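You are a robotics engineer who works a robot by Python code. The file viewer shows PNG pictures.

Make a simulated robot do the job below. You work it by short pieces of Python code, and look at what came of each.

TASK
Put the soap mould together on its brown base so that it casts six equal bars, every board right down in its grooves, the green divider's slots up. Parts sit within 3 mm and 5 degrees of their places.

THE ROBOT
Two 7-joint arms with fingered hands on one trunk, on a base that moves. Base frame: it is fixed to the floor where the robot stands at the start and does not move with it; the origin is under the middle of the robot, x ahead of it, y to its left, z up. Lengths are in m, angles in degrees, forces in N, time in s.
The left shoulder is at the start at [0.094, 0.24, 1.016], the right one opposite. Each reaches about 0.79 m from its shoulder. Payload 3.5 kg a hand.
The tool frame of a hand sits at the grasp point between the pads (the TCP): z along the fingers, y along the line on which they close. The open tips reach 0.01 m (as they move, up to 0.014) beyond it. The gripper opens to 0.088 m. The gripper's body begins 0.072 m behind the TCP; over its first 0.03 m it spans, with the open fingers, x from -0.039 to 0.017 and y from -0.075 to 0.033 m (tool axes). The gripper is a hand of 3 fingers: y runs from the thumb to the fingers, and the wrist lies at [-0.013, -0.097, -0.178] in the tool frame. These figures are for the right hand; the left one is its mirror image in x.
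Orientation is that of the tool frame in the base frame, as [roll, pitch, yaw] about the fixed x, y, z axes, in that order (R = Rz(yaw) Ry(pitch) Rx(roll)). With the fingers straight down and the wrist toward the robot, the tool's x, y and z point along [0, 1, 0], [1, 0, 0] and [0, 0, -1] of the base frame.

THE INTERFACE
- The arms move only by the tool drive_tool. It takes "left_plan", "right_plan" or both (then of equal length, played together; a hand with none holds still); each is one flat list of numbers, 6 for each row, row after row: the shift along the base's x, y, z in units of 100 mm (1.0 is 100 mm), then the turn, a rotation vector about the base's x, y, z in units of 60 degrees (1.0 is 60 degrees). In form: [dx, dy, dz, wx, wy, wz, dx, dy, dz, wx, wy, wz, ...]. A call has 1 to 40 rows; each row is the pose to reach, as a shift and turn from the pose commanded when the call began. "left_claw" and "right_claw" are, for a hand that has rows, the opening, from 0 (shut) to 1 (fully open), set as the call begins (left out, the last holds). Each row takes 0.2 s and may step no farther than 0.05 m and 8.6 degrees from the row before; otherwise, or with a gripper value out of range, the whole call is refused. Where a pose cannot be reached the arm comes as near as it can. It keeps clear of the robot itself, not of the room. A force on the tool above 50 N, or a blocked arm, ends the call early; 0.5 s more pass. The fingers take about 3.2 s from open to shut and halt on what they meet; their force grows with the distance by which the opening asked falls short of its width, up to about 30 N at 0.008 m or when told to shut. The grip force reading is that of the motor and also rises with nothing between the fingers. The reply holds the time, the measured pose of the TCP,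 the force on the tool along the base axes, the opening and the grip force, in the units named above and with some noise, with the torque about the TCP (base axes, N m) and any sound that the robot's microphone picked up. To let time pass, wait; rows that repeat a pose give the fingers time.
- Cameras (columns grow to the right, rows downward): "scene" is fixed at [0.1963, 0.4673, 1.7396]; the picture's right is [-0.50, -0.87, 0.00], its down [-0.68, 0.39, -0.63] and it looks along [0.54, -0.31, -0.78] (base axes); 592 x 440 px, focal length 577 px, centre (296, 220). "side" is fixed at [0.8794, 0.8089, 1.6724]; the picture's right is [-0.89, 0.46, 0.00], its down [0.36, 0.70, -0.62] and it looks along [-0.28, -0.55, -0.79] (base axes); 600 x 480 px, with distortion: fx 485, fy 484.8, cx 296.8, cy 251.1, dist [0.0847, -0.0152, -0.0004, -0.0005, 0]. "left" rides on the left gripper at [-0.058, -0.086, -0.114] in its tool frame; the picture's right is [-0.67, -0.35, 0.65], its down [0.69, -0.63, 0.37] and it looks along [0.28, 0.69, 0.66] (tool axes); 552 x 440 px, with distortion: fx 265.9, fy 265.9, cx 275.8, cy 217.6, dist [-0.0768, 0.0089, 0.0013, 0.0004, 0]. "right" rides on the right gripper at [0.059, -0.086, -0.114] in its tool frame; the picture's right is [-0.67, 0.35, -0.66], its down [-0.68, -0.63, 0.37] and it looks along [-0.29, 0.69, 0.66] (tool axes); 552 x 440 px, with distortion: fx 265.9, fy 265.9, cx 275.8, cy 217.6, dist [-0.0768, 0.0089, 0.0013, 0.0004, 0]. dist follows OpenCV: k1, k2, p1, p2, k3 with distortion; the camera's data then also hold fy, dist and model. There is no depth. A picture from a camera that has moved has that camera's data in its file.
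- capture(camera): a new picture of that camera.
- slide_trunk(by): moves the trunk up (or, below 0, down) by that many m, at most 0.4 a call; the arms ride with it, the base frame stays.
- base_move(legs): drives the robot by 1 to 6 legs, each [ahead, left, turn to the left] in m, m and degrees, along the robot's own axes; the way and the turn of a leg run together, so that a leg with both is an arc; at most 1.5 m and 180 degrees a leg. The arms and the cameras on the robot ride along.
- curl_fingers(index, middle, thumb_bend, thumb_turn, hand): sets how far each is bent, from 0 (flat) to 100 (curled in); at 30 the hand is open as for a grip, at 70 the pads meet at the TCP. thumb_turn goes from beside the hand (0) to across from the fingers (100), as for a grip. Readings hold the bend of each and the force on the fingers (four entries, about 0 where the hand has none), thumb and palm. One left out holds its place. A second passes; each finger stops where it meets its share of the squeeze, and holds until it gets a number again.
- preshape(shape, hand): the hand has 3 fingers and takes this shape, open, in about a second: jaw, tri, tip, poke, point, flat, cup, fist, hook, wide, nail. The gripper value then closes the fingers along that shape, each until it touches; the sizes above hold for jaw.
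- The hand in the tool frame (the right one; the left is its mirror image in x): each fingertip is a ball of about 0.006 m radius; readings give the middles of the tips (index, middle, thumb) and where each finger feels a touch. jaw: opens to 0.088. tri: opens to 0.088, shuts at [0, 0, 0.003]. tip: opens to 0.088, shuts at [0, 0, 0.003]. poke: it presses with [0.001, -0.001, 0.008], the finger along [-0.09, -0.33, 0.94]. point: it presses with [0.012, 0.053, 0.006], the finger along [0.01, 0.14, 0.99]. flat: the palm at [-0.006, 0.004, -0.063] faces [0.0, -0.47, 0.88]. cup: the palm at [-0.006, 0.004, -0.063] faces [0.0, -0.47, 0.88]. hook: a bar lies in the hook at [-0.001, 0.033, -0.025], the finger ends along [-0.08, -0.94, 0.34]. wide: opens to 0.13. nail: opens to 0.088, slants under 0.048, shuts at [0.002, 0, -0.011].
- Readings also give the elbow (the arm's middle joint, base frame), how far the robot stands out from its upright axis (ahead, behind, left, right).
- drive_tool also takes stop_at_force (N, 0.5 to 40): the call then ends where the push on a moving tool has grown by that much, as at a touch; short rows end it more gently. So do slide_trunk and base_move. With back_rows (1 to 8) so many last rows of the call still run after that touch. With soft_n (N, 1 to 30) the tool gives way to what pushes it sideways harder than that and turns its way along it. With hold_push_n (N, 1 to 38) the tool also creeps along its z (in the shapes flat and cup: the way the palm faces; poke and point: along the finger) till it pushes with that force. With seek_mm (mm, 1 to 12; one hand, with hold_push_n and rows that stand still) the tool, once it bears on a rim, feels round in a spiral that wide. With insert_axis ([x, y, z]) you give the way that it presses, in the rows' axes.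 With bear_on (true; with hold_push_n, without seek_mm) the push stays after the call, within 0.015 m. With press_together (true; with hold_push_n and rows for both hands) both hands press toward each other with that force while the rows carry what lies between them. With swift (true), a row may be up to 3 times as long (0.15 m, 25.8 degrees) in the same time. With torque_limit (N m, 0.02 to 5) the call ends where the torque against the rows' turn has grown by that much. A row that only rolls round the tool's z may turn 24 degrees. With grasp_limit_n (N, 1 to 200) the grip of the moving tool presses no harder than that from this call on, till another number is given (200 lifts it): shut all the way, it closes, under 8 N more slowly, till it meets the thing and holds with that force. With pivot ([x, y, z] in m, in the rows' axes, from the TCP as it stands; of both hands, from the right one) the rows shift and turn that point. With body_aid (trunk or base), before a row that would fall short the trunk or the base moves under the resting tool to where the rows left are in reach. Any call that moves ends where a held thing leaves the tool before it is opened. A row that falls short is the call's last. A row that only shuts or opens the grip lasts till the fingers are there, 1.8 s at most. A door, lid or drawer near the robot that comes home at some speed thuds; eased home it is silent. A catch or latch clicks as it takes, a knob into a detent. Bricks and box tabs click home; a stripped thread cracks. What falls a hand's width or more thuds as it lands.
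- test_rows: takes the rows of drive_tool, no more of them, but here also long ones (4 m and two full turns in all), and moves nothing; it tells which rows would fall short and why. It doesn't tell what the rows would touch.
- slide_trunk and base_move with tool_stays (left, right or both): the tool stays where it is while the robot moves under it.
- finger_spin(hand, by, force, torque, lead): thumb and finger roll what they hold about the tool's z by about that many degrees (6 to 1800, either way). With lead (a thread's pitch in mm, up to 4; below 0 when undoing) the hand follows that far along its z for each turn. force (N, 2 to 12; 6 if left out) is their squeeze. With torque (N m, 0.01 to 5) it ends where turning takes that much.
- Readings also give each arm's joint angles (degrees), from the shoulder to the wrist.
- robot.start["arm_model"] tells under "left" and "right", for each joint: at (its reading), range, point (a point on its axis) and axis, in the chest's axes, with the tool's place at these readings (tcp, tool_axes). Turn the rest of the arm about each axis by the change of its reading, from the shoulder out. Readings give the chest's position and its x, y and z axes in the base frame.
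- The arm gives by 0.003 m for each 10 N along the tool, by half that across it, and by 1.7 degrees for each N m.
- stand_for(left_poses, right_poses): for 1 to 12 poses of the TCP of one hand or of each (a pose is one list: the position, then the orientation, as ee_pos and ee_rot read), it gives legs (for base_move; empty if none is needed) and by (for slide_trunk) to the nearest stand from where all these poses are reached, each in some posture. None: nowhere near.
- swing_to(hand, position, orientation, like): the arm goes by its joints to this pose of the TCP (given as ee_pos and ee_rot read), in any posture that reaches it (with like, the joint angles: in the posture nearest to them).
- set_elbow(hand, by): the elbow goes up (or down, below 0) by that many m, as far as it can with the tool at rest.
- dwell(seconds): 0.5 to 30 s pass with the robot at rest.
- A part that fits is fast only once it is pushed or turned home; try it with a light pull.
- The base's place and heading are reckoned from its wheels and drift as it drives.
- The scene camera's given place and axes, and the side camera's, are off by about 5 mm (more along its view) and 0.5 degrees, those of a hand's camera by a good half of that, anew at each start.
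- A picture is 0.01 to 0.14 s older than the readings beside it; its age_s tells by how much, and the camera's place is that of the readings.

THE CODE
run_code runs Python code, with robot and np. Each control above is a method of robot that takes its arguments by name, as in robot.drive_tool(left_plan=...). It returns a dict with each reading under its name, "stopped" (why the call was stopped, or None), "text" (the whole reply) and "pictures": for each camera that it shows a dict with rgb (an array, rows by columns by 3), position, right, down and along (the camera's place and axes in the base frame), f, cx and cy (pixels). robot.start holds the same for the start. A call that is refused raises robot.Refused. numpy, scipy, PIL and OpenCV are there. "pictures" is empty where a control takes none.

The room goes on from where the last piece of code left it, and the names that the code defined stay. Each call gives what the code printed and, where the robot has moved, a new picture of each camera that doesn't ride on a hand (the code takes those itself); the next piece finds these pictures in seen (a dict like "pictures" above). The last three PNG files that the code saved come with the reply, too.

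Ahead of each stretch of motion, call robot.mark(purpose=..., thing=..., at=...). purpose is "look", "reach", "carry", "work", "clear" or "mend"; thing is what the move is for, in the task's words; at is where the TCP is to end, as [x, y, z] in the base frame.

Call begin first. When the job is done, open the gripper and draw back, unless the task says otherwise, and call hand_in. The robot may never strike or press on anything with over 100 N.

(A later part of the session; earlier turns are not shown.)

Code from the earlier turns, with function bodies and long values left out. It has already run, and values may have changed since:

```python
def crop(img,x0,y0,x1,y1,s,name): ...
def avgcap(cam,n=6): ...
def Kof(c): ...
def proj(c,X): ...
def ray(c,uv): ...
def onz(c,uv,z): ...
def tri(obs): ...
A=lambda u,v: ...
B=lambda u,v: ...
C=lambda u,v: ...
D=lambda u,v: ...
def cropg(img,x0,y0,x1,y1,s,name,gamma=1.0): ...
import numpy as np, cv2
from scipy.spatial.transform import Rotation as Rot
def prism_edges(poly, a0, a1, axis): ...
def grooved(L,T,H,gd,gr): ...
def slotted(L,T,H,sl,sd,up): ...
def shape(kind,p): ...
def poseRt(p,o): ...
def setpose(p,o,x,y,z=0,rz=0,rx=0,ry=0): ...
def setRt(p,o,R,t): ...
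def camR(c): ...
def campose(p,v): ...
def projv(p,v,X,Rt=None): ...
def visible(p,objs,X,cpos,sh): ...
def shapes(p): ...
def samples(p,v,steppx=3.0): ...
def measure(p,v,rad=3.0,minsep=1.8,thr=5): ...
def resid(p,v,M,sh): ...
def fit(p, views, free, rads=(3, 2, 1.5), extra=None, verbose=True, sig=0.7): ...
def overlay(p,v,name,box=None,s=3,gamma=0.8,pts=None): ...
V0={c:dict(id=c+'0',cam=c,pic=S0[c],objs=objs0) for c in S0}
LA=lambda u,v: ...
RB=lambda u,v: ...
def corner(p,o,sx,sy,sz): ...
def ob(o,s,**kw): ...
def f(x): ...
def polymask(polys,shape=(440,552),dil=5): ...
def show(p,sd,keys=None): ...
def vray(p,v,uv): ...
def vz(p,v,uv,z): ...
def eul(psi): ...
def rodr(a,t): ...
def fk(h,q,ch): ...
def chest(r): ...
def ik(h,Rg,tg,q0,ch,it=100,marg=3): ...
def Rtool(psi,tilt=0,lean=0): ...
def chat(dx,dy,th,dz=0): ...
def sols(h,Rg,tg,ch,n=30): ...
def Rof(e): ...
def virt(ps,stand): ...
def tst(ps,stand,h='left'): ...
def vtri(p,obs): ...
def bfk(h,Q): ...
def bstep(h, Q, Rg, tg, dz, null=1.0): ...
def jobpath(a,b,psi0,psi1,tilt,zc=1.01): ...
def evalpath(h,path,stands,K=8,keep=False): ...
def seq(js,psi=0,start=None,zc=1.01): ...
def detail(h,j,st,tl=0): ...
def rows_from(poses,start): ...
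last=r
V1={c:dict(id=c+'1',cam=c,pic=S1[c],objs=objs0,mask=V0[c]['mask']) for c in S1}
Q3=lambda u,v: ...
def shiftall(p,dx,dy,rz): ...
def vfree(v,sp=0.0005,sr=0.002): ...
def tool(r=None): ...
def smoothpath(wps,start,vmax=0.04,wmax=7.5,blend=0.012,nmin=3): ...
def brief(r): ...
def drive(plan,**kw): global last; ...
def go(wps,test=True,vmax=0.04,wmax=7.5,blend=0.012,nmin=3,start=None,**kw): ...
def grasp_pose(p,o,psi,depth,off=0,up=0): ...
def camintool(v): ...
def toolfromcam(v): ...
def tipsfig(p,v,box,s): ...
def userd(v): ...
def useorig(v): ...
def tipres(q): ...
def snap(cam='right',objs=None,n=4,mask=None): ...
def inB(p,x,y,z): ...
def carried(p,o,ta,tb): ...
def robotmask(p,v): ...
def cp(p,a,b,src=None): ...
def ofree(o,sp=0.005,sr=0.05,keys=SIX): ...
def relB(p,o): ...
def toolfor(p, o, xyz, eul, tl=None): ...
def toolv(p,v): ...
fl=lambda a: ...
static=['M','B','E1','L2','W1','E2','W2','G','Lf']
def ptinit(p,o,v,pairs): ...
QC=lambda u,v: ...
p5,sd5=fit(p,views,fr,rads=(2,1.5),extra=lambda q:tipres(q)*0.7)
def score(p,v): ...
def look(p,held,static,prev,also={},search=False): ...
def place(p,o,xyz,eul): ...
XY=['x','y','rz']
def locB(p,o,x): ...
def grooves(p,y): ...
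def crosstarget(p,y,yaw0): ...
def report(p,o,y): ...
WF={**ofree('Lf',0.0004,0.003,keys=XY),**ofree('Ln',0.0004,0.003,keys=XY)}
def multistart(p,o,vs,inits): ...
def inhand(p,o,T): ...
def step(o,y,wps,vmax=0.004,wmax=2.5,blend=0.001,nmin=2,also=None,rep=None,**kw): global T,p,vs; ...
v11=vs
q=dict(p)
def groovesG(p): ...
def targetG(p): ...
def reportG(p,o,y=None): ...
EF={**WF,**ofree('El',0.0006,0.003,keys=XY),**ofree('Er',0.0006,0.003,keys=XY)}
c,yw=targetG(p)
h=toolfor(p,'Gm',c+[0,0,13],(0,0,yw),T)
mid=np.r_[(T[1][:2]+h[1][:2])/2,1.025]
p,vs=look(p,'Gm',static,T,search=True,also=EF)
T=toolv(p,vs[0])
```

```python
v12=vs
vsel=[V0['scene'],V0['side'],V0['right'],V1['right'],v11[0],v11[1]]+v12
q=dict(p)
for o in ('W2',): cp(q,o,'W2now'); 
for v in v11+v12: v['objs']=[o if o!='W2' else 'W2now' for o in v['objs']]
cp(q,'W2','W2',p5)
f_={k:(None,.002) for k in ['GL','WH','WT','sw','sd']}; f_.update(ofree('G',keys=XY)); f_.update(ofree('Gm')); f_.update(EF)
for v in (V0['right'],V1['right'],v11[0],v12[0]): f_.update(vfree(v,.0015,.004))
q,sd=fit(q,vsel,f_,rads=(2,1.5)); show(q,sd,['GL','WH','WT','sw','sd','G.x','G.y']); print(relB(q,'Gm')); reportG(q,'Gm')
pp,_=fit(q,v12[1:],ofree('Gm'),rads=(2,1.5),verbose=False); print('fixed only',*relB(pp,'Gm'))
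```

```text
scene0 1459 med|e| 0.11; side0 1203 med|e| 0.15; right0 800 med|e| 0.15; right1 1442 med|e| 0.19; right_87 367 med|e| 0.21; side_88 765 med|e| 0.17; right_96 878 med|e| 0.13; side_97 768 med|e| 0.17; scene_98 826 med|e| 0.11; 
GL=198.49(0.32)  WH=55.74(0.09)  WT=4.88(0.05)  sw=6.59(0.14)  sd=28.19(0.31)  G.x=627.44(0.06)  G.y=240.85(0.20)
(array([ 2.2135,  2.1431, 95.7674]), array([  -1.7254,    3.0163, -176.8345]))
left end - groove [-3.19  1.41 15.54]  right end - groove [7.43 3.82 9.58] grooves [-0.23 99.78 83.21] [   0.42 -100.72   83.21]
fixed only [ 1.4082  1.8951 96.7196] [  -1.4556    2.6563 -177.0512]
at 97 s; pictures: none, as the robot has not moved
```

```python
p.update(GL=0.1977,WH=0.0555,WT=0.005,sw=0.0065,sd=0.028)
p,sd=fit(p,vs,{**vfree(vs[0],.0015,.004),**ofree('Gm'),**EF},rads=(2,1.5)); print(relB(p,'Gm')); T=toolv(p,vs[0])
c,yw=targetG(p); print(c,yw)
step('Gm',None,[(c+[0.8,0,6],(0,0.8,yw)),(c+[0.8,0,1.6],(0,0.8,yw))],also=EF,rep=reportG)
def ends(a=(60,130,160,230),b=(270,320,370,400)): overlay(p,vs[0],'a.png',a,9); overlay(p,vs[0],'b.png',b,9)
ends()
```

```text
Traceback (most recent call last):
  File "code62", line 3, in <module>
    p,sd=fit(p,vs,{**vfree(vs[0],.0015,.004),**ofree('Gm'),**EF},rads=(2,1.5)); print(relB(p,'Gm')); T=toolv(p,vs[0])
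         ~~~^^^^^^^^^^^^^^^^^^^^^^^^^^^^^^^^^^^^^^^^^^^^^^^^^^^^^^^^^^^^^^^^^^
KeyError: 'W2now.rx'
at 97 s; pictures: none, as the robot has not moved
```

```python
cp(p,'W2','W2now')
p,sd=fit(p,vs,{**vfree(vs[0],.0015,.004),**ofree('Gm'),**EF},rads=(2,1.5)); print(relB(p,'Gm')); T=toolv(p,vs[0])
c,yw=targetG(p); print(c,yw)
step('Gm',None,[(c+[0.8,0,6],(0,0.8,yw)),(c+[0.8,0,1.6],(0,0.8,yw))],also=EF,rep=reportG)
def ends(a=(60,130,160,230),b=(270,320,370,400)): overlay(p,vs[0],'a.png',a,9); overlay(p,vs[0],'b.png',b,9)
ends()
```

```text
right_96 881 med|e| 0.12; side_97 768 med|e| 0.17; scene_98 827 med|e| 0.11; 
(array([ 1.9678,  2.3985, 96.3108]), array([  -1.7133,    2.9928, -176.8464]))
[ 0.1048 -0.4667 83.2072] 180.18239185178686
aim [0.8534 0.1269 0.9855] [-178.1573    1.9414   88.4807]
t 98.4 stopped: None | pos [0.8518, 0.1257, 0.9842] rot [-177.8, 2.1, 88.3] F [0.4, 0.3, -0.9] T [-0.01, 0.0, 0.02] w 0.0 gf 15.6
    right_bend: [70.0, 72.0, 68.0, 100.0]
    right_finger forces: [10.1, 3.6, 0.0, 0.1, 13.5, 0.1]
    right_fingertips: [[0.0015, 0.0046, 0.0026], [-0.0105, 0.0006, 0.0023], [0.0019, -0.0081, 0.0021]]
    right_touch: [[0.0024, 0.0001, 0.0035], [-0.0089, -0.0033, 0.002], [-0.0001, -0.0047, 0.0023]]
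    right_joint angles: [138.9, 81.4, -109.5, 104.6, -112.4, 74.0, -147.4]
    right joints allow a turn about the tool's z of: [140.0, -20.0]
    robot x, y, heading: [0.2537, 0.3905, -0.2]
    chest position: [0.318, 0.3893, 1.0243]
scores [454, 466, 509]
hand only [ 5.3932 -4.1612 78.3473] [  1.0697   1.8903 175.4932]
right_99 719 med|e| 0.13; side_100 730 med|e| 0.17; scene_101 809 med|e| 0.14; 
view offs [-0.35, -0.4, 0.19, 1.11, 3.01, 0.73]
fixed only [ 3.4597 -2.5634 81.3828] [  1.6186   6.522  172.0642]
Gm [ 5.1591 -3.9756 79.2466] [  1.1581   1.9512 175.1531] sd [0.33, 0.16, 0.44, 4.48, 4.62, 3.38]
El [ -0.0977 100.9781  27.6   ] [ 0.      0.     90.0849] sd [0.22, 0.08, 1.12]
Er [   0.2323 -101.7209   27.6   ] [  0.       0.     -89.9289] sd [0.24, 0.18, 2.37]
Lf [85.9912 -0.2937 15.6   ] [ 0.      0.     -0.0501] sd [0.16, 0.16, 1.86]
Ln [-85.4003  -0.5844  15.6   ] [   0.        0.     -179.8886] sd [0.08, 0.17, 1.11]
tool by vision [0.8524 0.1259 0.9843] [-177.9744    2.1591   88.2537]
left end - groove [13.67 -5.42 -5.96]  right end - groove [-3.49 -1.79 -1.96] grooves [-0.1  99.91 83.21] [   0.23 -100.66   83.21]
in hand (array([-0.7,  3.1, 42.6]), array([-3.89,  1.  ,  2.93]))
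at 98 s; pictures: scene, side, a.png, b.png
```

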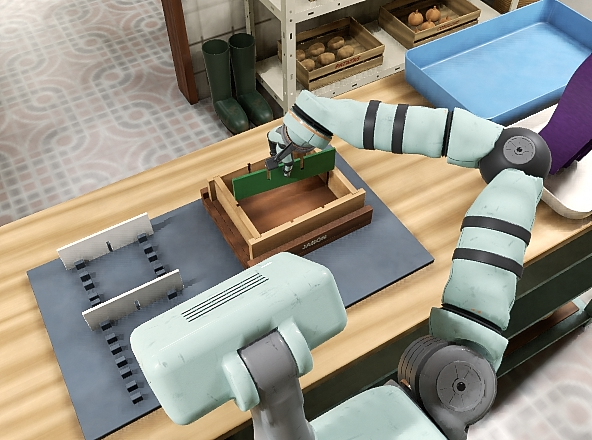

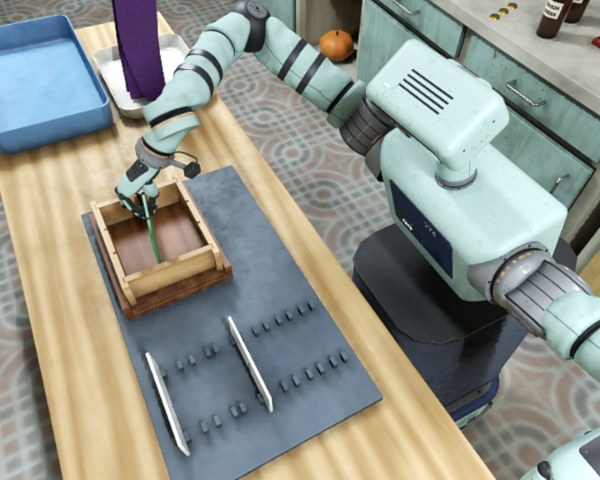

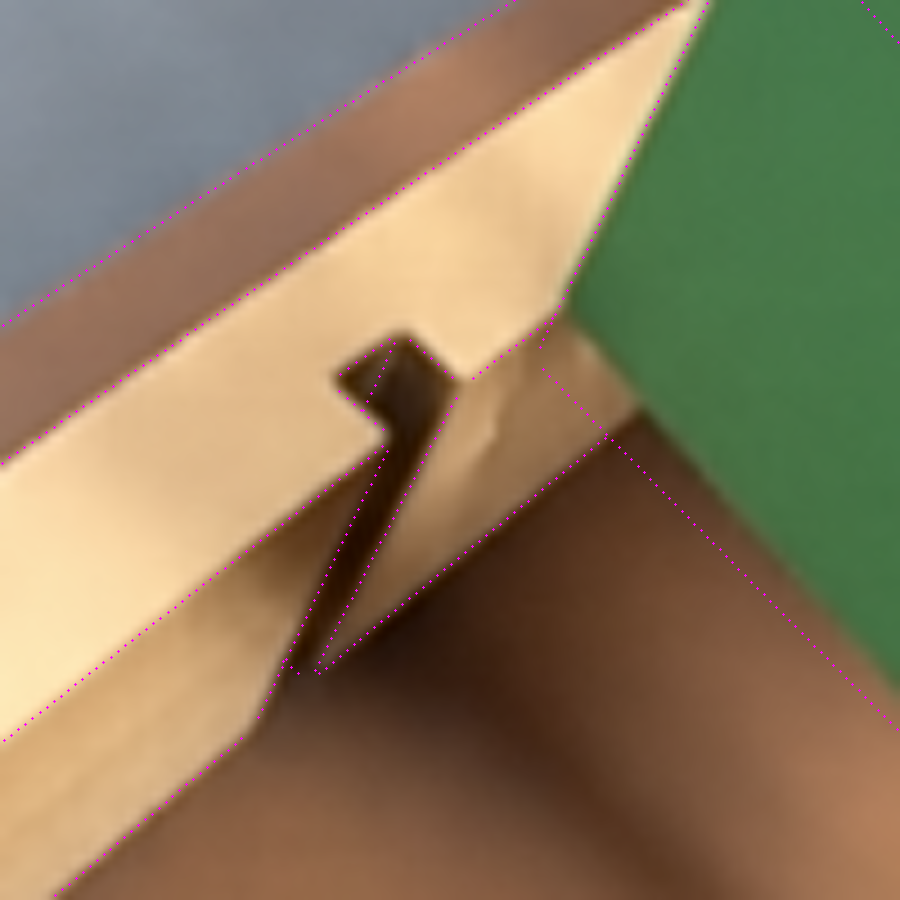

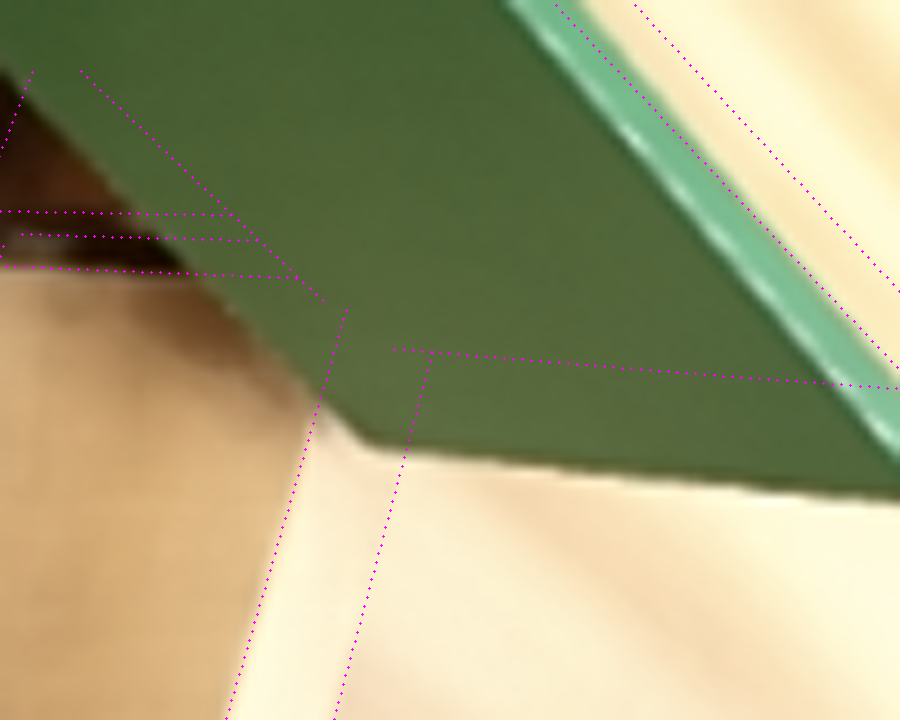

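```python
def reinit(p,o,T,xyz,s):
    q=dict(p); setRt(q,o,T[0]@np.array([[0,s,0],[s,0,0],[0,0,-1.]]),T[1]+T[0]@np.array(xyz)*1e-3); return q
p,vs=look(reinit(p,'Gm',T,(1,-2.7,38),-1),'Gm',static,T,search=True,also=EF); reportG(p,'Gm'); T=toolv(p,vs[0]); print('in hand',inhand(p,'Gm',T))
robot.mark(purpose='mend',thing='green divider',at=fl(T[1]))
drive([0,0,0.005,0,0,0, 0,0,0.01,0,0,0, 0,0,0.015,0,0,0, 0,0,0.02,0,0,0],right_claw=0.0,grasp_limit_n=21)
p,vs=look(p,'Gm',static,T,search=True,also=EF); reportG(p,'Gm'); T=toolv(p,vs[0]); print('in hand',inhand(p,'Gm',T))
overlay(p,vs[0],'a.png',(0,60,440,440),3)
```

```text
search [233, 233, 233, 233, 233, 160, 85, 56]
scores [697, 697, 697]
hand only [ 1.0569 -2.6034 83.8986] [  0.9418   1.7479 171.937 ]
right_102 861 med|e| 0.12; side_103 729 med|e| 0.17; scene_104 806 med|e| 0.14; 
view offs [-0.38, -0.46, 0.15, 0.99, 3.27, 0.61]
fixed only [ 1.9216 -3.3426 82.8701] [  2.0468   1.5997 171.4447]
Gm [ 1.1115 -2.5883 83.786 ] [  1.0202   1.7048 171.8899] sd [0.12, 0.12, 0.2, 1.83, 2.19, 1.28]
El [ -0.0552 101.0079  27.6   ] [ 0.      0.     90.0922] sd [0.21, 0.08, 1.11]
Er [   0.2458 -101.7052   27.6   ] [  0.       0.     -89.8846] sd [0.24, 0.18, 2.37]
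Lf [85.992  -0.2655 15.6   ] [ 0.      0.     -0.0617] sd [0.15, 0.16, 1.87]
Ln [-85.3965  -0.5383  15.6   ] [   0.       0.    -179.886] sd [0.08, 0.17, 1.11]
tool by vision [0.8524 0.126  0.9843] [-177.9786    2.1757   88.2489]
left end - groove [15.16 -4.69 -1.18]  right end - groove [-13.13   0.22   2.34] grooves [-0.05 99.94 83.21] [   0.24 -100.64   83.21]
in hand (array([ 0.4, -1.2, 38.2]), array([-3.55,  1.17,  6.18]))
t 99.6 stopped: None | pos [0.8506, 0.1258, 0.9856] rot [-177.8, 2.1, 88.3] F [-0.1, 0.1, 0.3] T [0.04, -0.02, -0.01] w 0.0001 gf 21.6
    right_bend: [70.0, 70.0, 68.0, 100.0]
    right_finger forces: [12.8, 7.0, 0.1, 0.0, 19.6, 0.1]
    right_fingertips: [[0.0056, 0.0052, 0.0033], [-0.0088, 0.0037, 0.0031], [0.0011, -0.0076, 0.002]]
    right_touch: [[0.0051, 0.0026, 0.0033], [-0.0078, 0.0006, 0.0025], [0.0011, -0.0037, 0.0021]]
    right_joint angles: [139.1, 81.4, -109.4, 104.5, -112.3, 74.3, -147.6]
    right joints allow a turn about the tool's z of: [140.0, -20.0]
    robot x, y, heading: [0.2537, 0.3905, -0.2]
    chest position: [0.3181, 0.3893, 1.0243]
search [247, 228, 208, 164, 162, 162, 106, 100]
scores [590, 676, 676]
hand only [-2.8561  1.5723 85.5413] [ -1.7089  -9.1932 172.2687]
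right_105 820 med|e| 0.13; side_106 749 med|e| 0.17; scene_107 792 med|e| 0.13; 
view offs [-0.69, -1.77, 0.77, 2.12, 3.91, -0.03]
fixed only [-3.5932  2.0256 86.2357] [ -1.7028  -9.9313 172.2813]
Gm [-2.9435  1.6245 85.5347] [ -1.7304  -9.1222 172.3113] sd [0.11, 0.12, 0.17, 1.59, 2.25, 1.3]
El [ -0.1564 101.0316  27.6   ] [ 0.      0.     90.1512] sd [0.22, 0.09, 1.23]
Er [   0.2646 -101.6067   27.6   ] [  0.       0.     -89.8664] sd [0.31, 0.18, 2.41]
Lf [85.9544 -0.1636 15.6   ] [ 0.      0.     -0.0456] sd [0.15, 0.22, 2.01]
Ln [-85.433   -0.5193  15.6   ] [   0.        0.     -179.8648] sd [0.08, 0.17, 1.17]
tool by vision [0.8525 0.127  0.9856] [-178.0344    2.1994   88.3037]
left end - groove [10.9  -0.49  5.27]  right end - groove [-16.89   4.31  -0.62] grooves [-0.15 99.97 83.21] [   0.26 -100.54   83.21]
in hand (array([ 3.4, -5.5, 37.8]), array([7.18, 4.47, 5.66]))
at 100 s; pictures: scene, side, a.png
```

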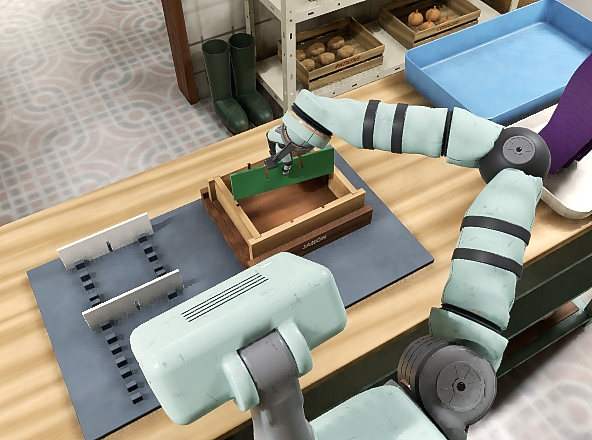

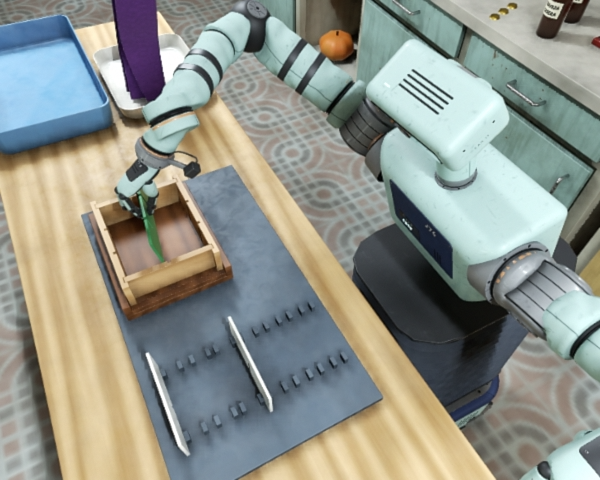

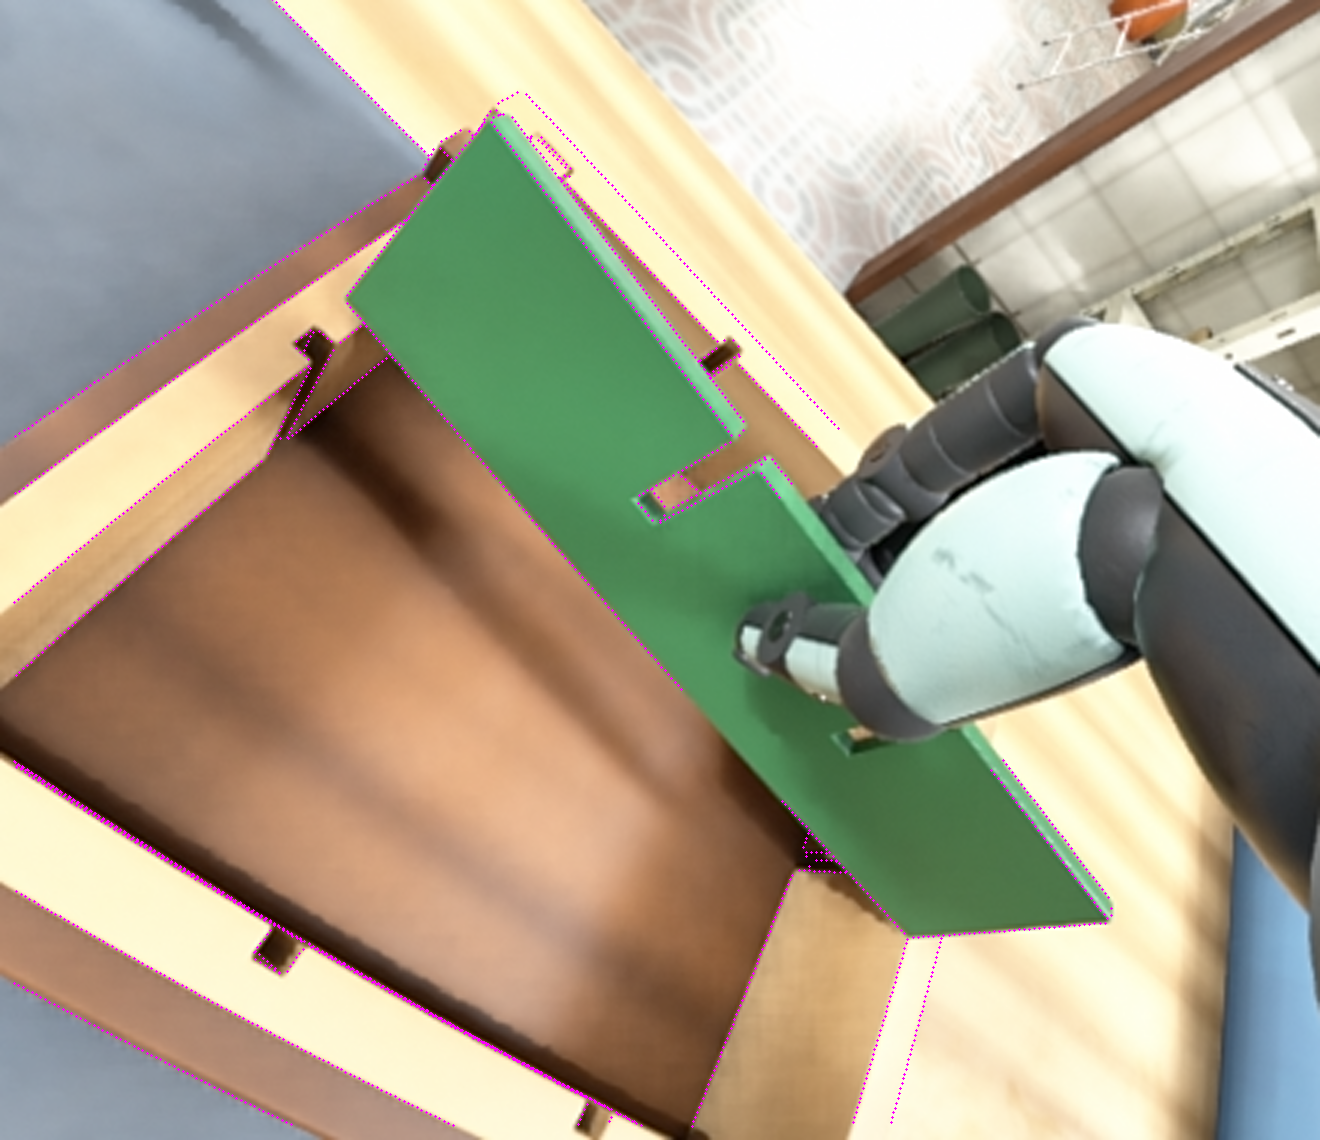

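```python
c,yw=targetG(p)
x_,e_=relB(p,'Gm')
hs=[toolfor(p,'Gm',x_+[0,0,2.5],e_*[0.3,1,1],T),toolfor(p,'Gm',c+[0.5,0,4.5],(0,0,yw),T)]
go(hs,start=T,vmax=0.004,wmax=3,blend=0.001)
def quick(o,s,xyz):
    v=snap('right',[o],n=2); Rt,tt=tool(); q0=reinit(p,o,(Rt,tt),xyz,s); c_=[]
    for yaw in (-10,-5,0,5,10):
        for tl in (-7,0,7):
            c=carried(q0,o,(Rt,tt),(Rt@Rot.from_euler('zx',[yaw,tl],degrees=True).as_matrix(),tt)); c,_=fit(c,[v],ofree(o),rads=(9,5,3,1.5),verbose=False); c_.append((score(c,v),c))
    s_,q=max(c_,key=lambda c:c[0]); print(last['time'],round(s_),inhand(q,o,(Rt,tt)),last['right_finger forces'],last['right_bend'],last['right_fingertips']); return q
q=quick('Gm',-1,(2,-3,38))
for i in range(3):
    last=robot.dwell(seconds=0.5); q=quick('Gm',-1,(2,-3,38))
```

```text
t 101.2 stopped: None | pos [0.8496, 0.1257, 0.9893] rot [173.1, 4.6, 95.8] F [-0.4, -1.2, -0.6] T [0.02, 0.02, -0.03] w 0.0 gf 21.3
    right_bend: [70.0, 71.0, 68.0, 100.0]
    right_finger forces: [12.8, 7.4, 0.0, 0.0, 20.3, 0.0]
    right_fingertips: [[0.0056, 0.0052, 0.0033], [-0.01, 0.004, 0.0036], [0.0011, -0.0076, 0.002]]
    right_touch: [[0.0047, 0.0023, 0.0033], [-0.0087, 0.0005, 0.0028], [0.0014, -0.0043, 0.0021]]
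    right_joint angles: [138.2, 86.8, -108.4, 112.3, -119.5, 66.0, -145.7]
    right joints allow a turn about the tool's z of: [340.0, -10.0]
    robot x, y, heading: [0.2537, 0.3905, -0.2]
    chest position: [0.3178, 0.3891, 1.0243]
101.2 248 (array([ 3.2, -5.8, 38. ]), array([7.72, 4.38, 6.54])) [12.8, 7.4, 0.0, 0.0, 20.3, 0.0] [70.0, 71.0, 68.0, 100.0] [[0.0056, 0.0052, 0.0033], [-0.01, 0.004, 0.0036], [0.0011, -0.0076, 0.002]]
101.7 246 (array([ 3.4, -5.9, 38. ]), array([7.71, 4.45, 6.28])) [12.7, 7.9, 0.1, 0.1, 20.7, 0.0] [70.0, 71.0, 68.0, 100.0] [[0.0056, 0.0052, 0.0033], [-0.0095, 0.0038, 0.0028], [0.0011, -0.0076, 0.002]]
102.2 253 (array([ 3.4, -5.9, 38. ]), array([7.7 , 4.44, 6.28])) [12.8, 7.8, 0.1, 0.0, 20.6, 0.0] [70.0, 71.0, 68.0, 100.0] [[0.0056, 0.0052, 0.0033], [-0.0095, 0.0038, 0.0028], [0.0011, -0.0076, 0.002]]
102.7 249 (array([ 1.8, -5.9, 38. ]), array([7.52, 2.9 , 7.67])) [12.6, 9.0, 0.0, 0.0, 21.7, 0.1] [70.0, 71.0, 68.0, 100.0] [[0.0056, 0.0052, 0.0033], [-0.0098, 0.0029, 0.0031], [0.0011, -0.0076, 0.002]]
at 103 s; pictures: scene, side
```

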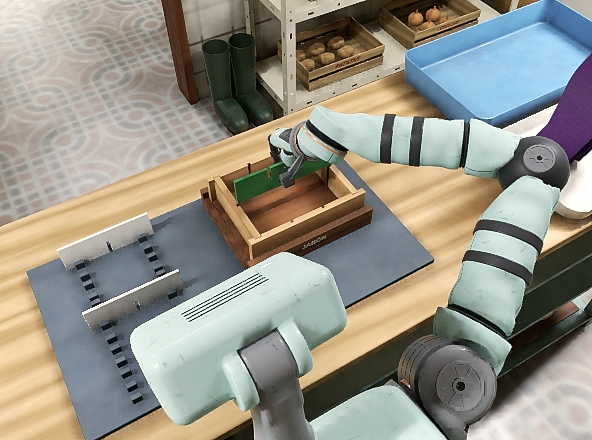

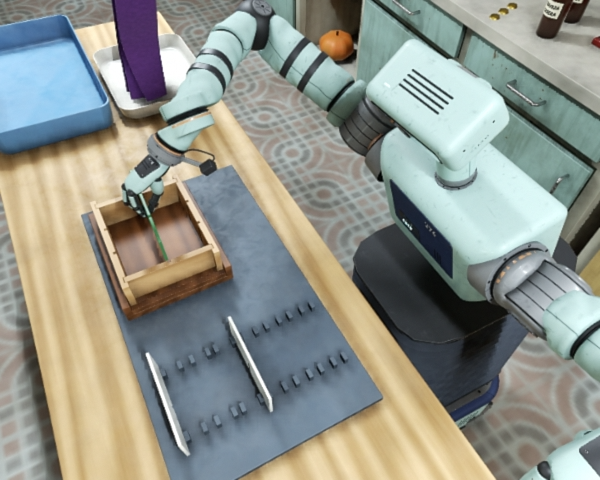

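```python
p,vs=look(q,'Gm',static,tool(),also=EF); reportG(p,'Gm'); T=toolv(p,vs[0]); print('in hand',inhand(p,'Gm',T))
c,yw=targetG(p)
robot.mark(purpose='work',thing='green divider',at=fl([T[1][0],T[1][1],0.929]))
step('Gm',None,[(c+[0.0,0,1.5],(0,0,yw))],also=EF,rep=reportG,vmax=0.003,wmax=2)
ends((50,130,150,230),(270,310,370,390))
```

```text
scores [652, 651, 651]
hand only [ 0.1202 -2.3183 88.1652] [  1.0595  -0.5166 178.0716]
right_112 882 med|e| 0.17; side_113 741 med|e| 0.18; scene_114 784 med|e| 0.14; 
view offs [0.08, -0.76, -0.23, -1.11, -2.81, 1.58]
fixed only [-0.17   -1.9034 88.5673] [  1.2957  -0.516  178.2052]
Gm [-0.2887 -2.3185 88.4796] [  1.1256  -0.4149 178.0555] sd [0.1, 0.13, 0.17, 1.55, 2.15, 1.35]
El [ -0.261  101.0816  27.6   ] [ 0.      0.     90.1519] sd [0.25, 0.09, 1.39]
Er [   0.008  -102.0051   27.6   ] [  0.       0.     -89.8332] sd [0.19, 0.19, 2.31]
Lf [85.9872 -0.1436 15.6   ] [ 0.      0.     -0.1332] sd [0.17, 0.27, 2.15]
Ln [-85.857   -0.7741  15.6   ] [   0.        0.     -179.9172] sd [0.07, 0.17, 0.99]
tool by vision [0.8496 0.1266 0.9894] [173.2255   4.4542  95.774 ]
left end - groove [ 3.31 -3.56  3.33]  right end - groove [-3.63 -0.15  7.21] grooves [ -0.26 100.02  83.21] [   0.   -100.94   83.21]
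in hand (array([ 1.8, -5.9, 38. ]), array([7.54, 2.91, 7.67]))
aim [0.8495 0.1277 0.9856] [172.6661   3.3923  97.7511]
t 103.7 stopped: None | pos [0.8482, 0.1268, 0.9862] rot [172.4, 3.5, 97.9] F [0.9, 0.5, -0.3] T [0.0, 0.01, 0.0] w 0.0 gf 21.4
    right_bend: [70.0, 71.0, 68.0, 100.0]
    right_finger forces: [13.0, 8.4, 0.0, 0.0, 21.4, 0.1]
    right_fingertips: [[0.0056, 0.0052, 0.0033], [-0.0118, 0.0028, 0.003], [-0.0002, -0.0076, 0.0023]]
    right_touch: [[0.0048, 0.0026, 0.0027], [-0.011, 0.0001, 0.0036], [0.0005, -0.0039, 0.0019]]
    right_joint angles: [137.0, 88.0, -107.8, 112.8, -118.2, 62.8, -146.7]
    right joints allow a turn about the tool's z of: [340.0, -10.0]
    robot x, y, heading: [0.2537, 0.3905, -0.2]
    chest position: [0.3179, 0.3893, 1.0243]
scores [677, 673, 673]
hand only [-0.5489 -1.0842 85.0639] [  -0.1521    0.0139 -179.1361]
right_115 868 med|e| 0.19; side_116 747 med|e| 0.18; scene_117 785 med|e| 0.14; 
view offs [-0.58, -1.4, 1.03, -2.86, 1.47, -2.89]
fixed only [-0.8781 -0.7981 85.6155] [   0.6411   -0.4303 -179.3077]
Gm [-0.471  -0.9558 84.9123] [  -0.0794    0.0529 -179.1293] sd [0.11, 0.13, 0.17, 1.55, 2.11, 1.31]
El [ -0.3213 101.1655  27.6   ] [ 0.      0.     90.2453] sd [0.28, 0.1, 1.53]
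Er [   0.2312 -101.8761   27.6   ] [  0.      0.    -89.813] sd [0.2, 0.19, 2.33]
Lf [85.8564 -0.0797 15.6   ] [ 0.      0.     -0.1397] sd [0.17, 0.23, 2.02]
Ln [-85.8505  -0.797   15.6   ] [   0.       0.    -179.867] sd [0.08, 0.17, 1.0]
tool by vision [0.8493 0.1275 0.9859] [172.4952   3.7195  97.8423]
left end - groove [-1.66 -2.22  1.84]  right end - groove [0.8  1.02 1.57] grooves [ -0.32 100.1   83.21] [   0.23 -100.81   83.21]
in hand (array([ 1.8, -6.2, 38. ]), array([7.66, 3.34, 7.  ]))
at 104 s; pictures: scene, side, a.png, b.png
```

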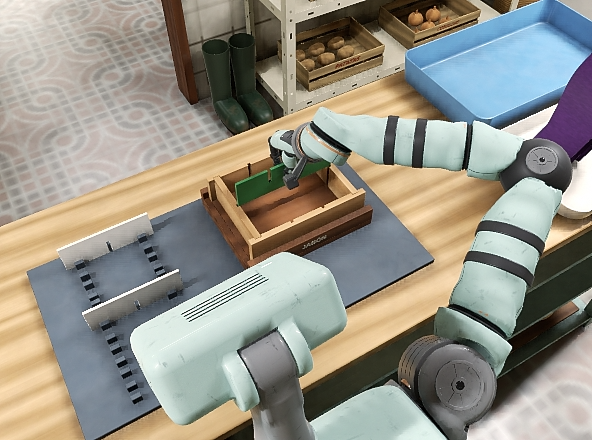

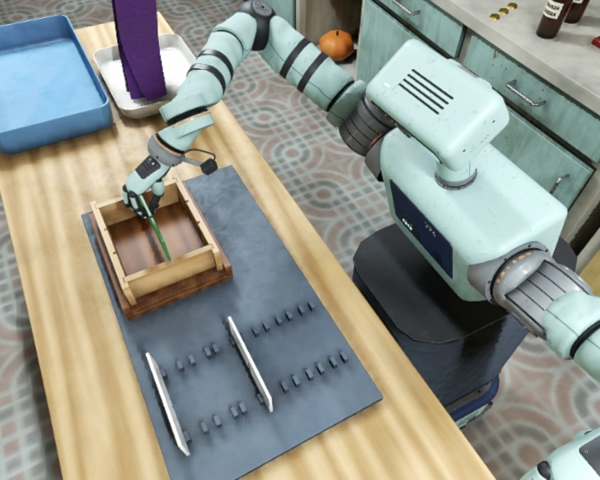

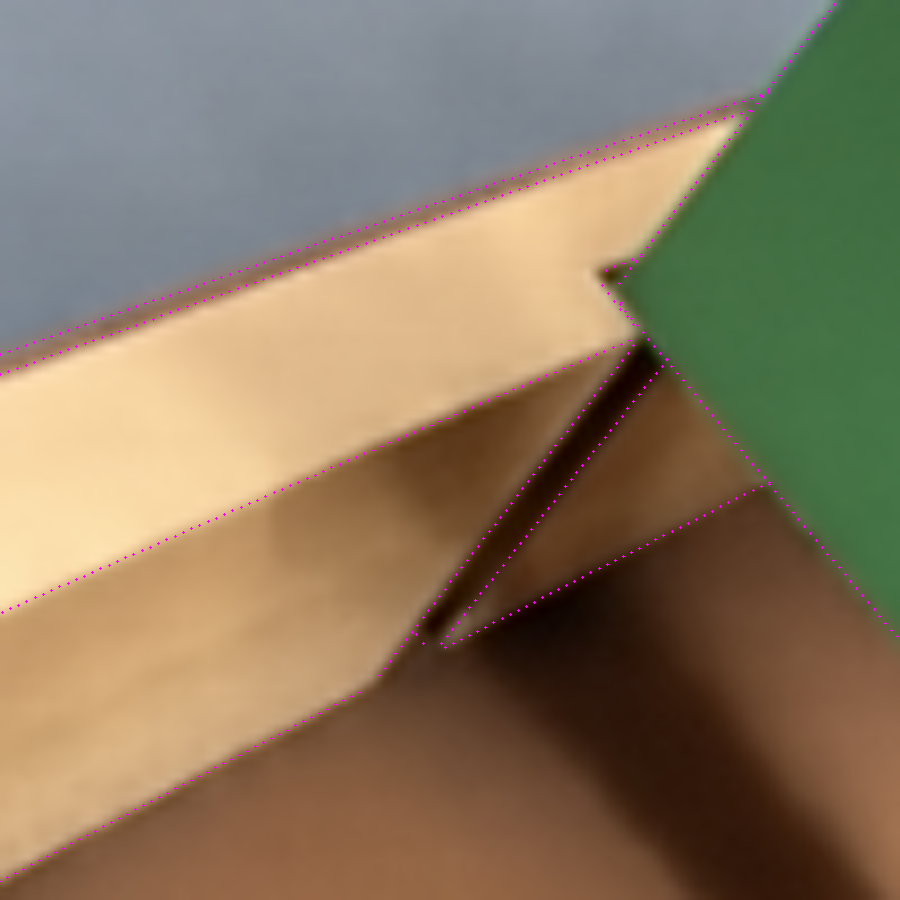

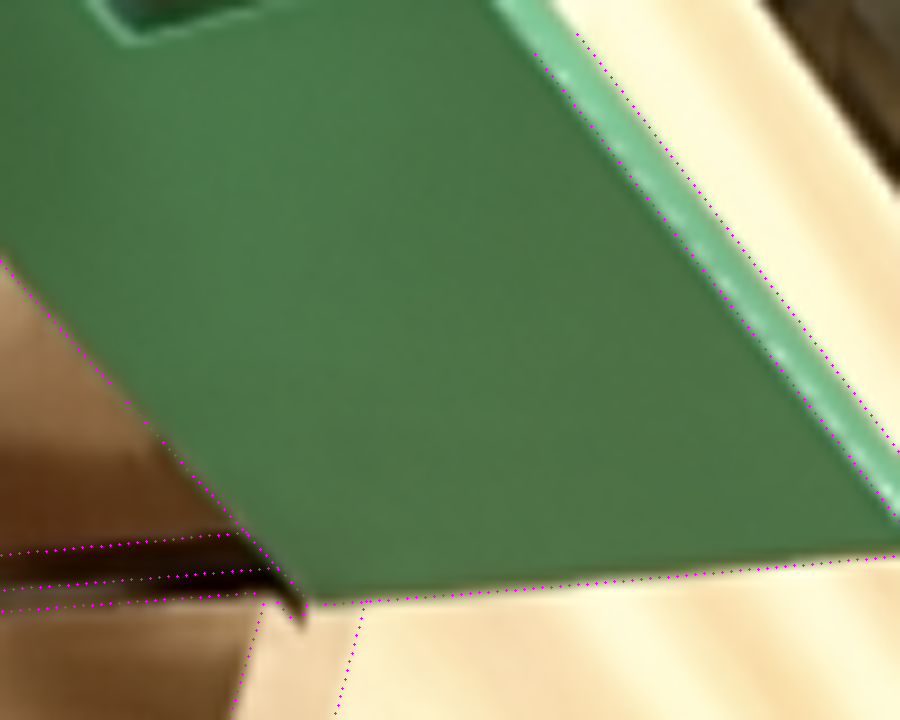

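```python
c,yw=targetG(p)
step('Gm',None,[(c+[0,0,0.2],(0,0,yw+0.1)),(c+[0.05,0,-1.5],(0,0,yw-0.2))],also=EF,rep=reportG,vmax=0.0012,wmax=0.5,blend=0.0002,stop_at_force=5)
ends((50,130,150,230),(270,310,370,390))
```

```text
aim [0.8499 0.1281 0.9826] [172.5572   3.7921  96.9309]
t 105.2 stopped: None | pos [0.8503, 0.1285, 0.9825] rot [172.5, 3.5, 96.9] F [-0.8, 0.3, -0.7] T [-0.02, 0.0, 0.01] w 0.0 gf 20.8
    right_bend: [70.0, 71.0, 68.0, 100.0]
    right_finger forces: [12.8, 7.9, 0.0, 0.0, 20.6, 0.0]
    right_fingertips: [[0.004, 0.0048, 0.0039], [-0.0103, 0.004, 0.0035], [-0.0002, -0.0076, 0.0023]]
    right_touch: [[0.0047, 0.0014, 0.0028], [-0.0102, 0.0009, 0.0032], [-0.0012, -0.0043, 0.0019]]
    right_joint angles: [136.6, 87.6, -107.9, 113.1, -119.5, 63.3, -144.8]
    right joints allow a turn about the tool's z of: [340.0, -10.0]
    robot x, y, heading: [0.2537, 0.3905, -0.2]
    chest position: [0.3179, 0.3892, 1.0243]
scores [691, 691, 691]
hand only [ 0.2706 -0.4085 81.8815] [  -0.337     0.4382 -178.764 ]
right_118 907 med|e| 0.19; side_119 748 med|e| 0.18; scene_120 776 med|e| 0.14; 
view offs [0.15, 0.6, -0.47, 1.35, -0.81, -1.08]
fixed only [-0.2888 -0.1029 81.9212] [  -0.0536   -0.097  -179.0571]
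Gm [ 0.2463 -0.41   81.8768] [  -0.301     0.3869 -178.8067] sd [0.1, 0.13, 0.17, 1.54, 2.12, 1.29]
El [ -0.4033 101.1415  27.6   ] [ 0.     0.    90.203] sd [0.27, 0.09, 1.42]
Er [   0.1893 -101.9407   27.6   ] [  0.       0.     -89.8014] sd [0.19, 0.19, 2.35]
Lf [85.8728 -0.1172 15.6   ] [ 0.      0.     -0.1417] sd [0.16, 0.2, 2.01]
Ln [-85.8737  -0.7635  15.6   ] [   0.        0.     -179.8789] sd [0.07, 0.17, 0.99]
tool by vision [0.8498 0.1283 0.9826] [172.5047   3.5008  97.0099]
left end - groove [-1.42 -1.66 -0.81]  right end - groove [ 2.12  1.64 -1.85] grooves [ -0.4  100.08  83.21] [   0.19 -100.88   83.21]
in hand (array([ 1.3, -5.9, 37.8]), array([7.26, 3.41, 5.86]))
at 105 s; pictures: scene, side, a.png, b.png
```

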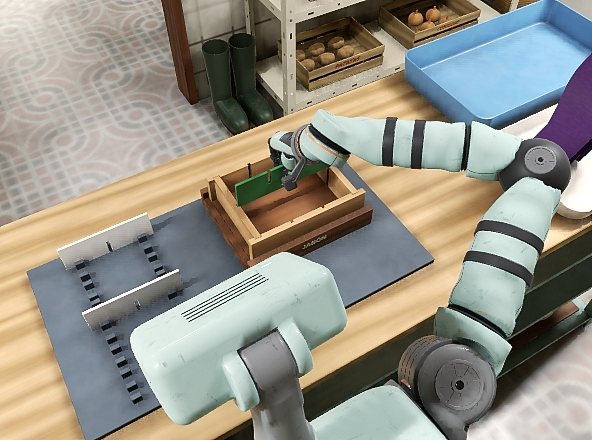

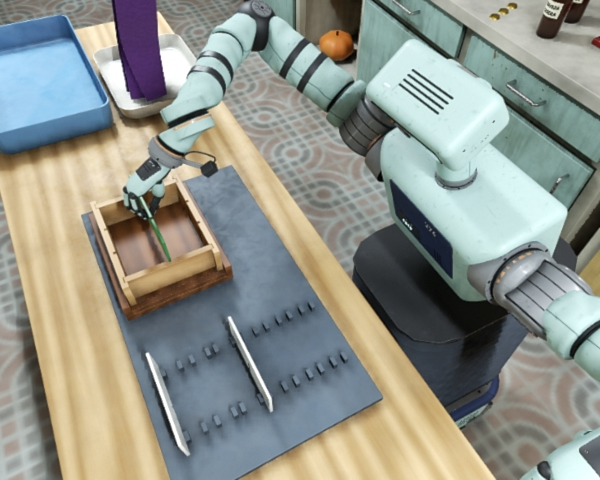

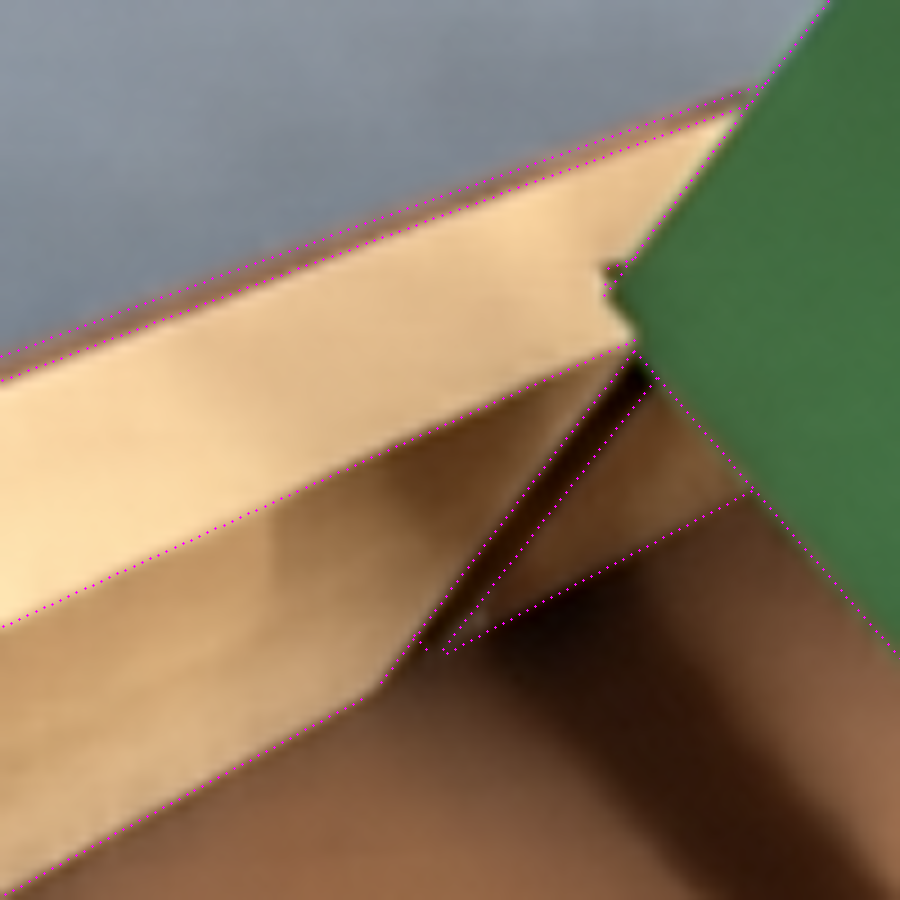

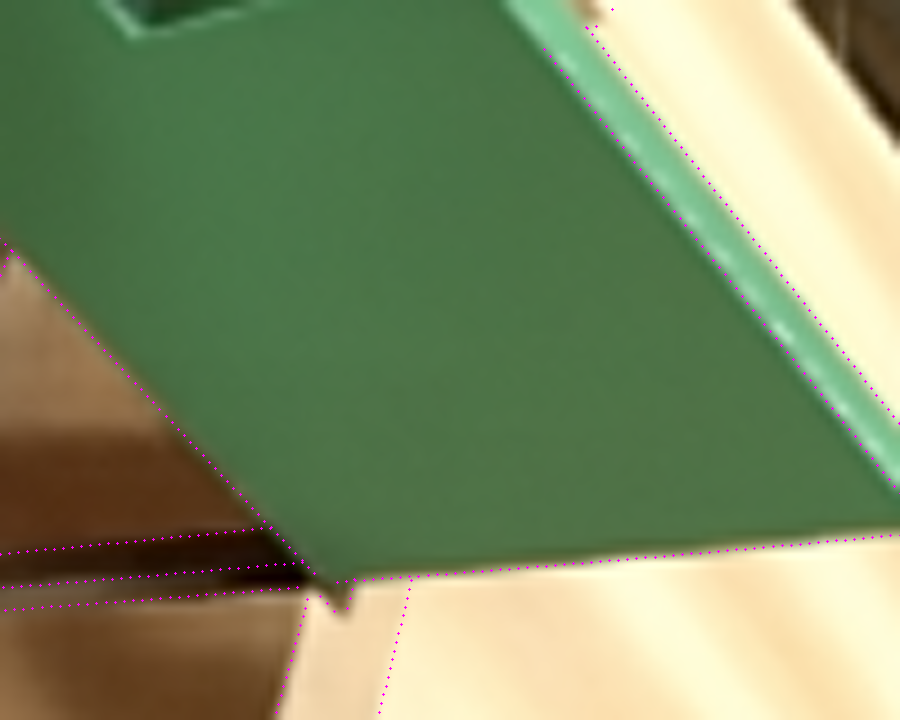

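```python
v13=vs; q=dict(p); cp(q,'Gm','Gm12'); place(q,'Gm12',(1.97,2.4,96.3),(-1.71,3.0,-176.85))
for v in v12: v['objs']=[o if o!='Gm' else 'Gm12' for o in v['objs']]
f_={k:(None,.001) for k in ['GL','WH','WT','EH','LH','EL','LL','wy','ny']}; f_.update(ofree('Gm')); f_.update(ofree('Gm12')); f_.update(EF)
for o in ('El','Er','Lf','Ln'): f_.update(ofree(o,0.0005,0.003,keys=['z','rx','ry']))
for v in (v11[0],v12[0],v13[0]): f_.update(vfree(v,.0015,.004))
q,sd=fit(q,[v11[1]]+v12+v13,f_,rads=(2,1.5)); show(q,sd,['GL','WH','WT','EH','LH','EL','LL','wy','ny'])
for o in ('El','Er','Lf','Ln','Gm'): print(o,*relB(q,o))
reportG(q,'Gm')
cropg(vs[2]['pic']['rgbf'],220,170,260,210,24,'a.png',0.8); cropg(vs[2]['pic']['rgbf'],305,140,345,180,24,'b.png',0.8); overlay(q,vs[1],'c.png',(140,235,185,280),20)
```

```text
side_88 769 med|e| 0.16; right_96 871 med|e| 0.11; side_97 768 med|e| 0.15; scene_98 825 med|e| 0.12; right_118 910 med|e| 0.16; side_119 740 med|e| 0.15; scene_120 776 med|e| 0.13; 
GL=197.46(0.38)  WH=55.40(0.14)  WT=5.08(0.06)  EH=55.03(0.16)  LH=67.50(0.36)  EL=167.31(1.00)  LL=237.08(0.42)  wy=100.94(0.34)  ny=32.39(0.14)
El [ -0.3418 100.9728  28.083 ] [-0.0351 -0.0296 90.1949]
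Er [   0.4552 -101.7096   27.9096] [  0.0009   0.1817 -89.8403]
Lf [85.7118 -0.1612 15.9478] [ 0.0155 -0.0324 -0.0433]
Ln [-85.6556  -0.7464  15.2594] [   0.0133   -0.0532 -179.8539]
Gm [ 0.4301 -0.4178 81.8499] [  -0.3285    0.3305 -178.8052]
left end - groove [-1.26 -1.59 -0.69]  right end - groove [ 2.04  1.7  -1.66] grooves [-0.37 99.88 83.11] [   0.45 -100.82   82.94]
at 105 s; pictures: a.png, b.png, c.png
```

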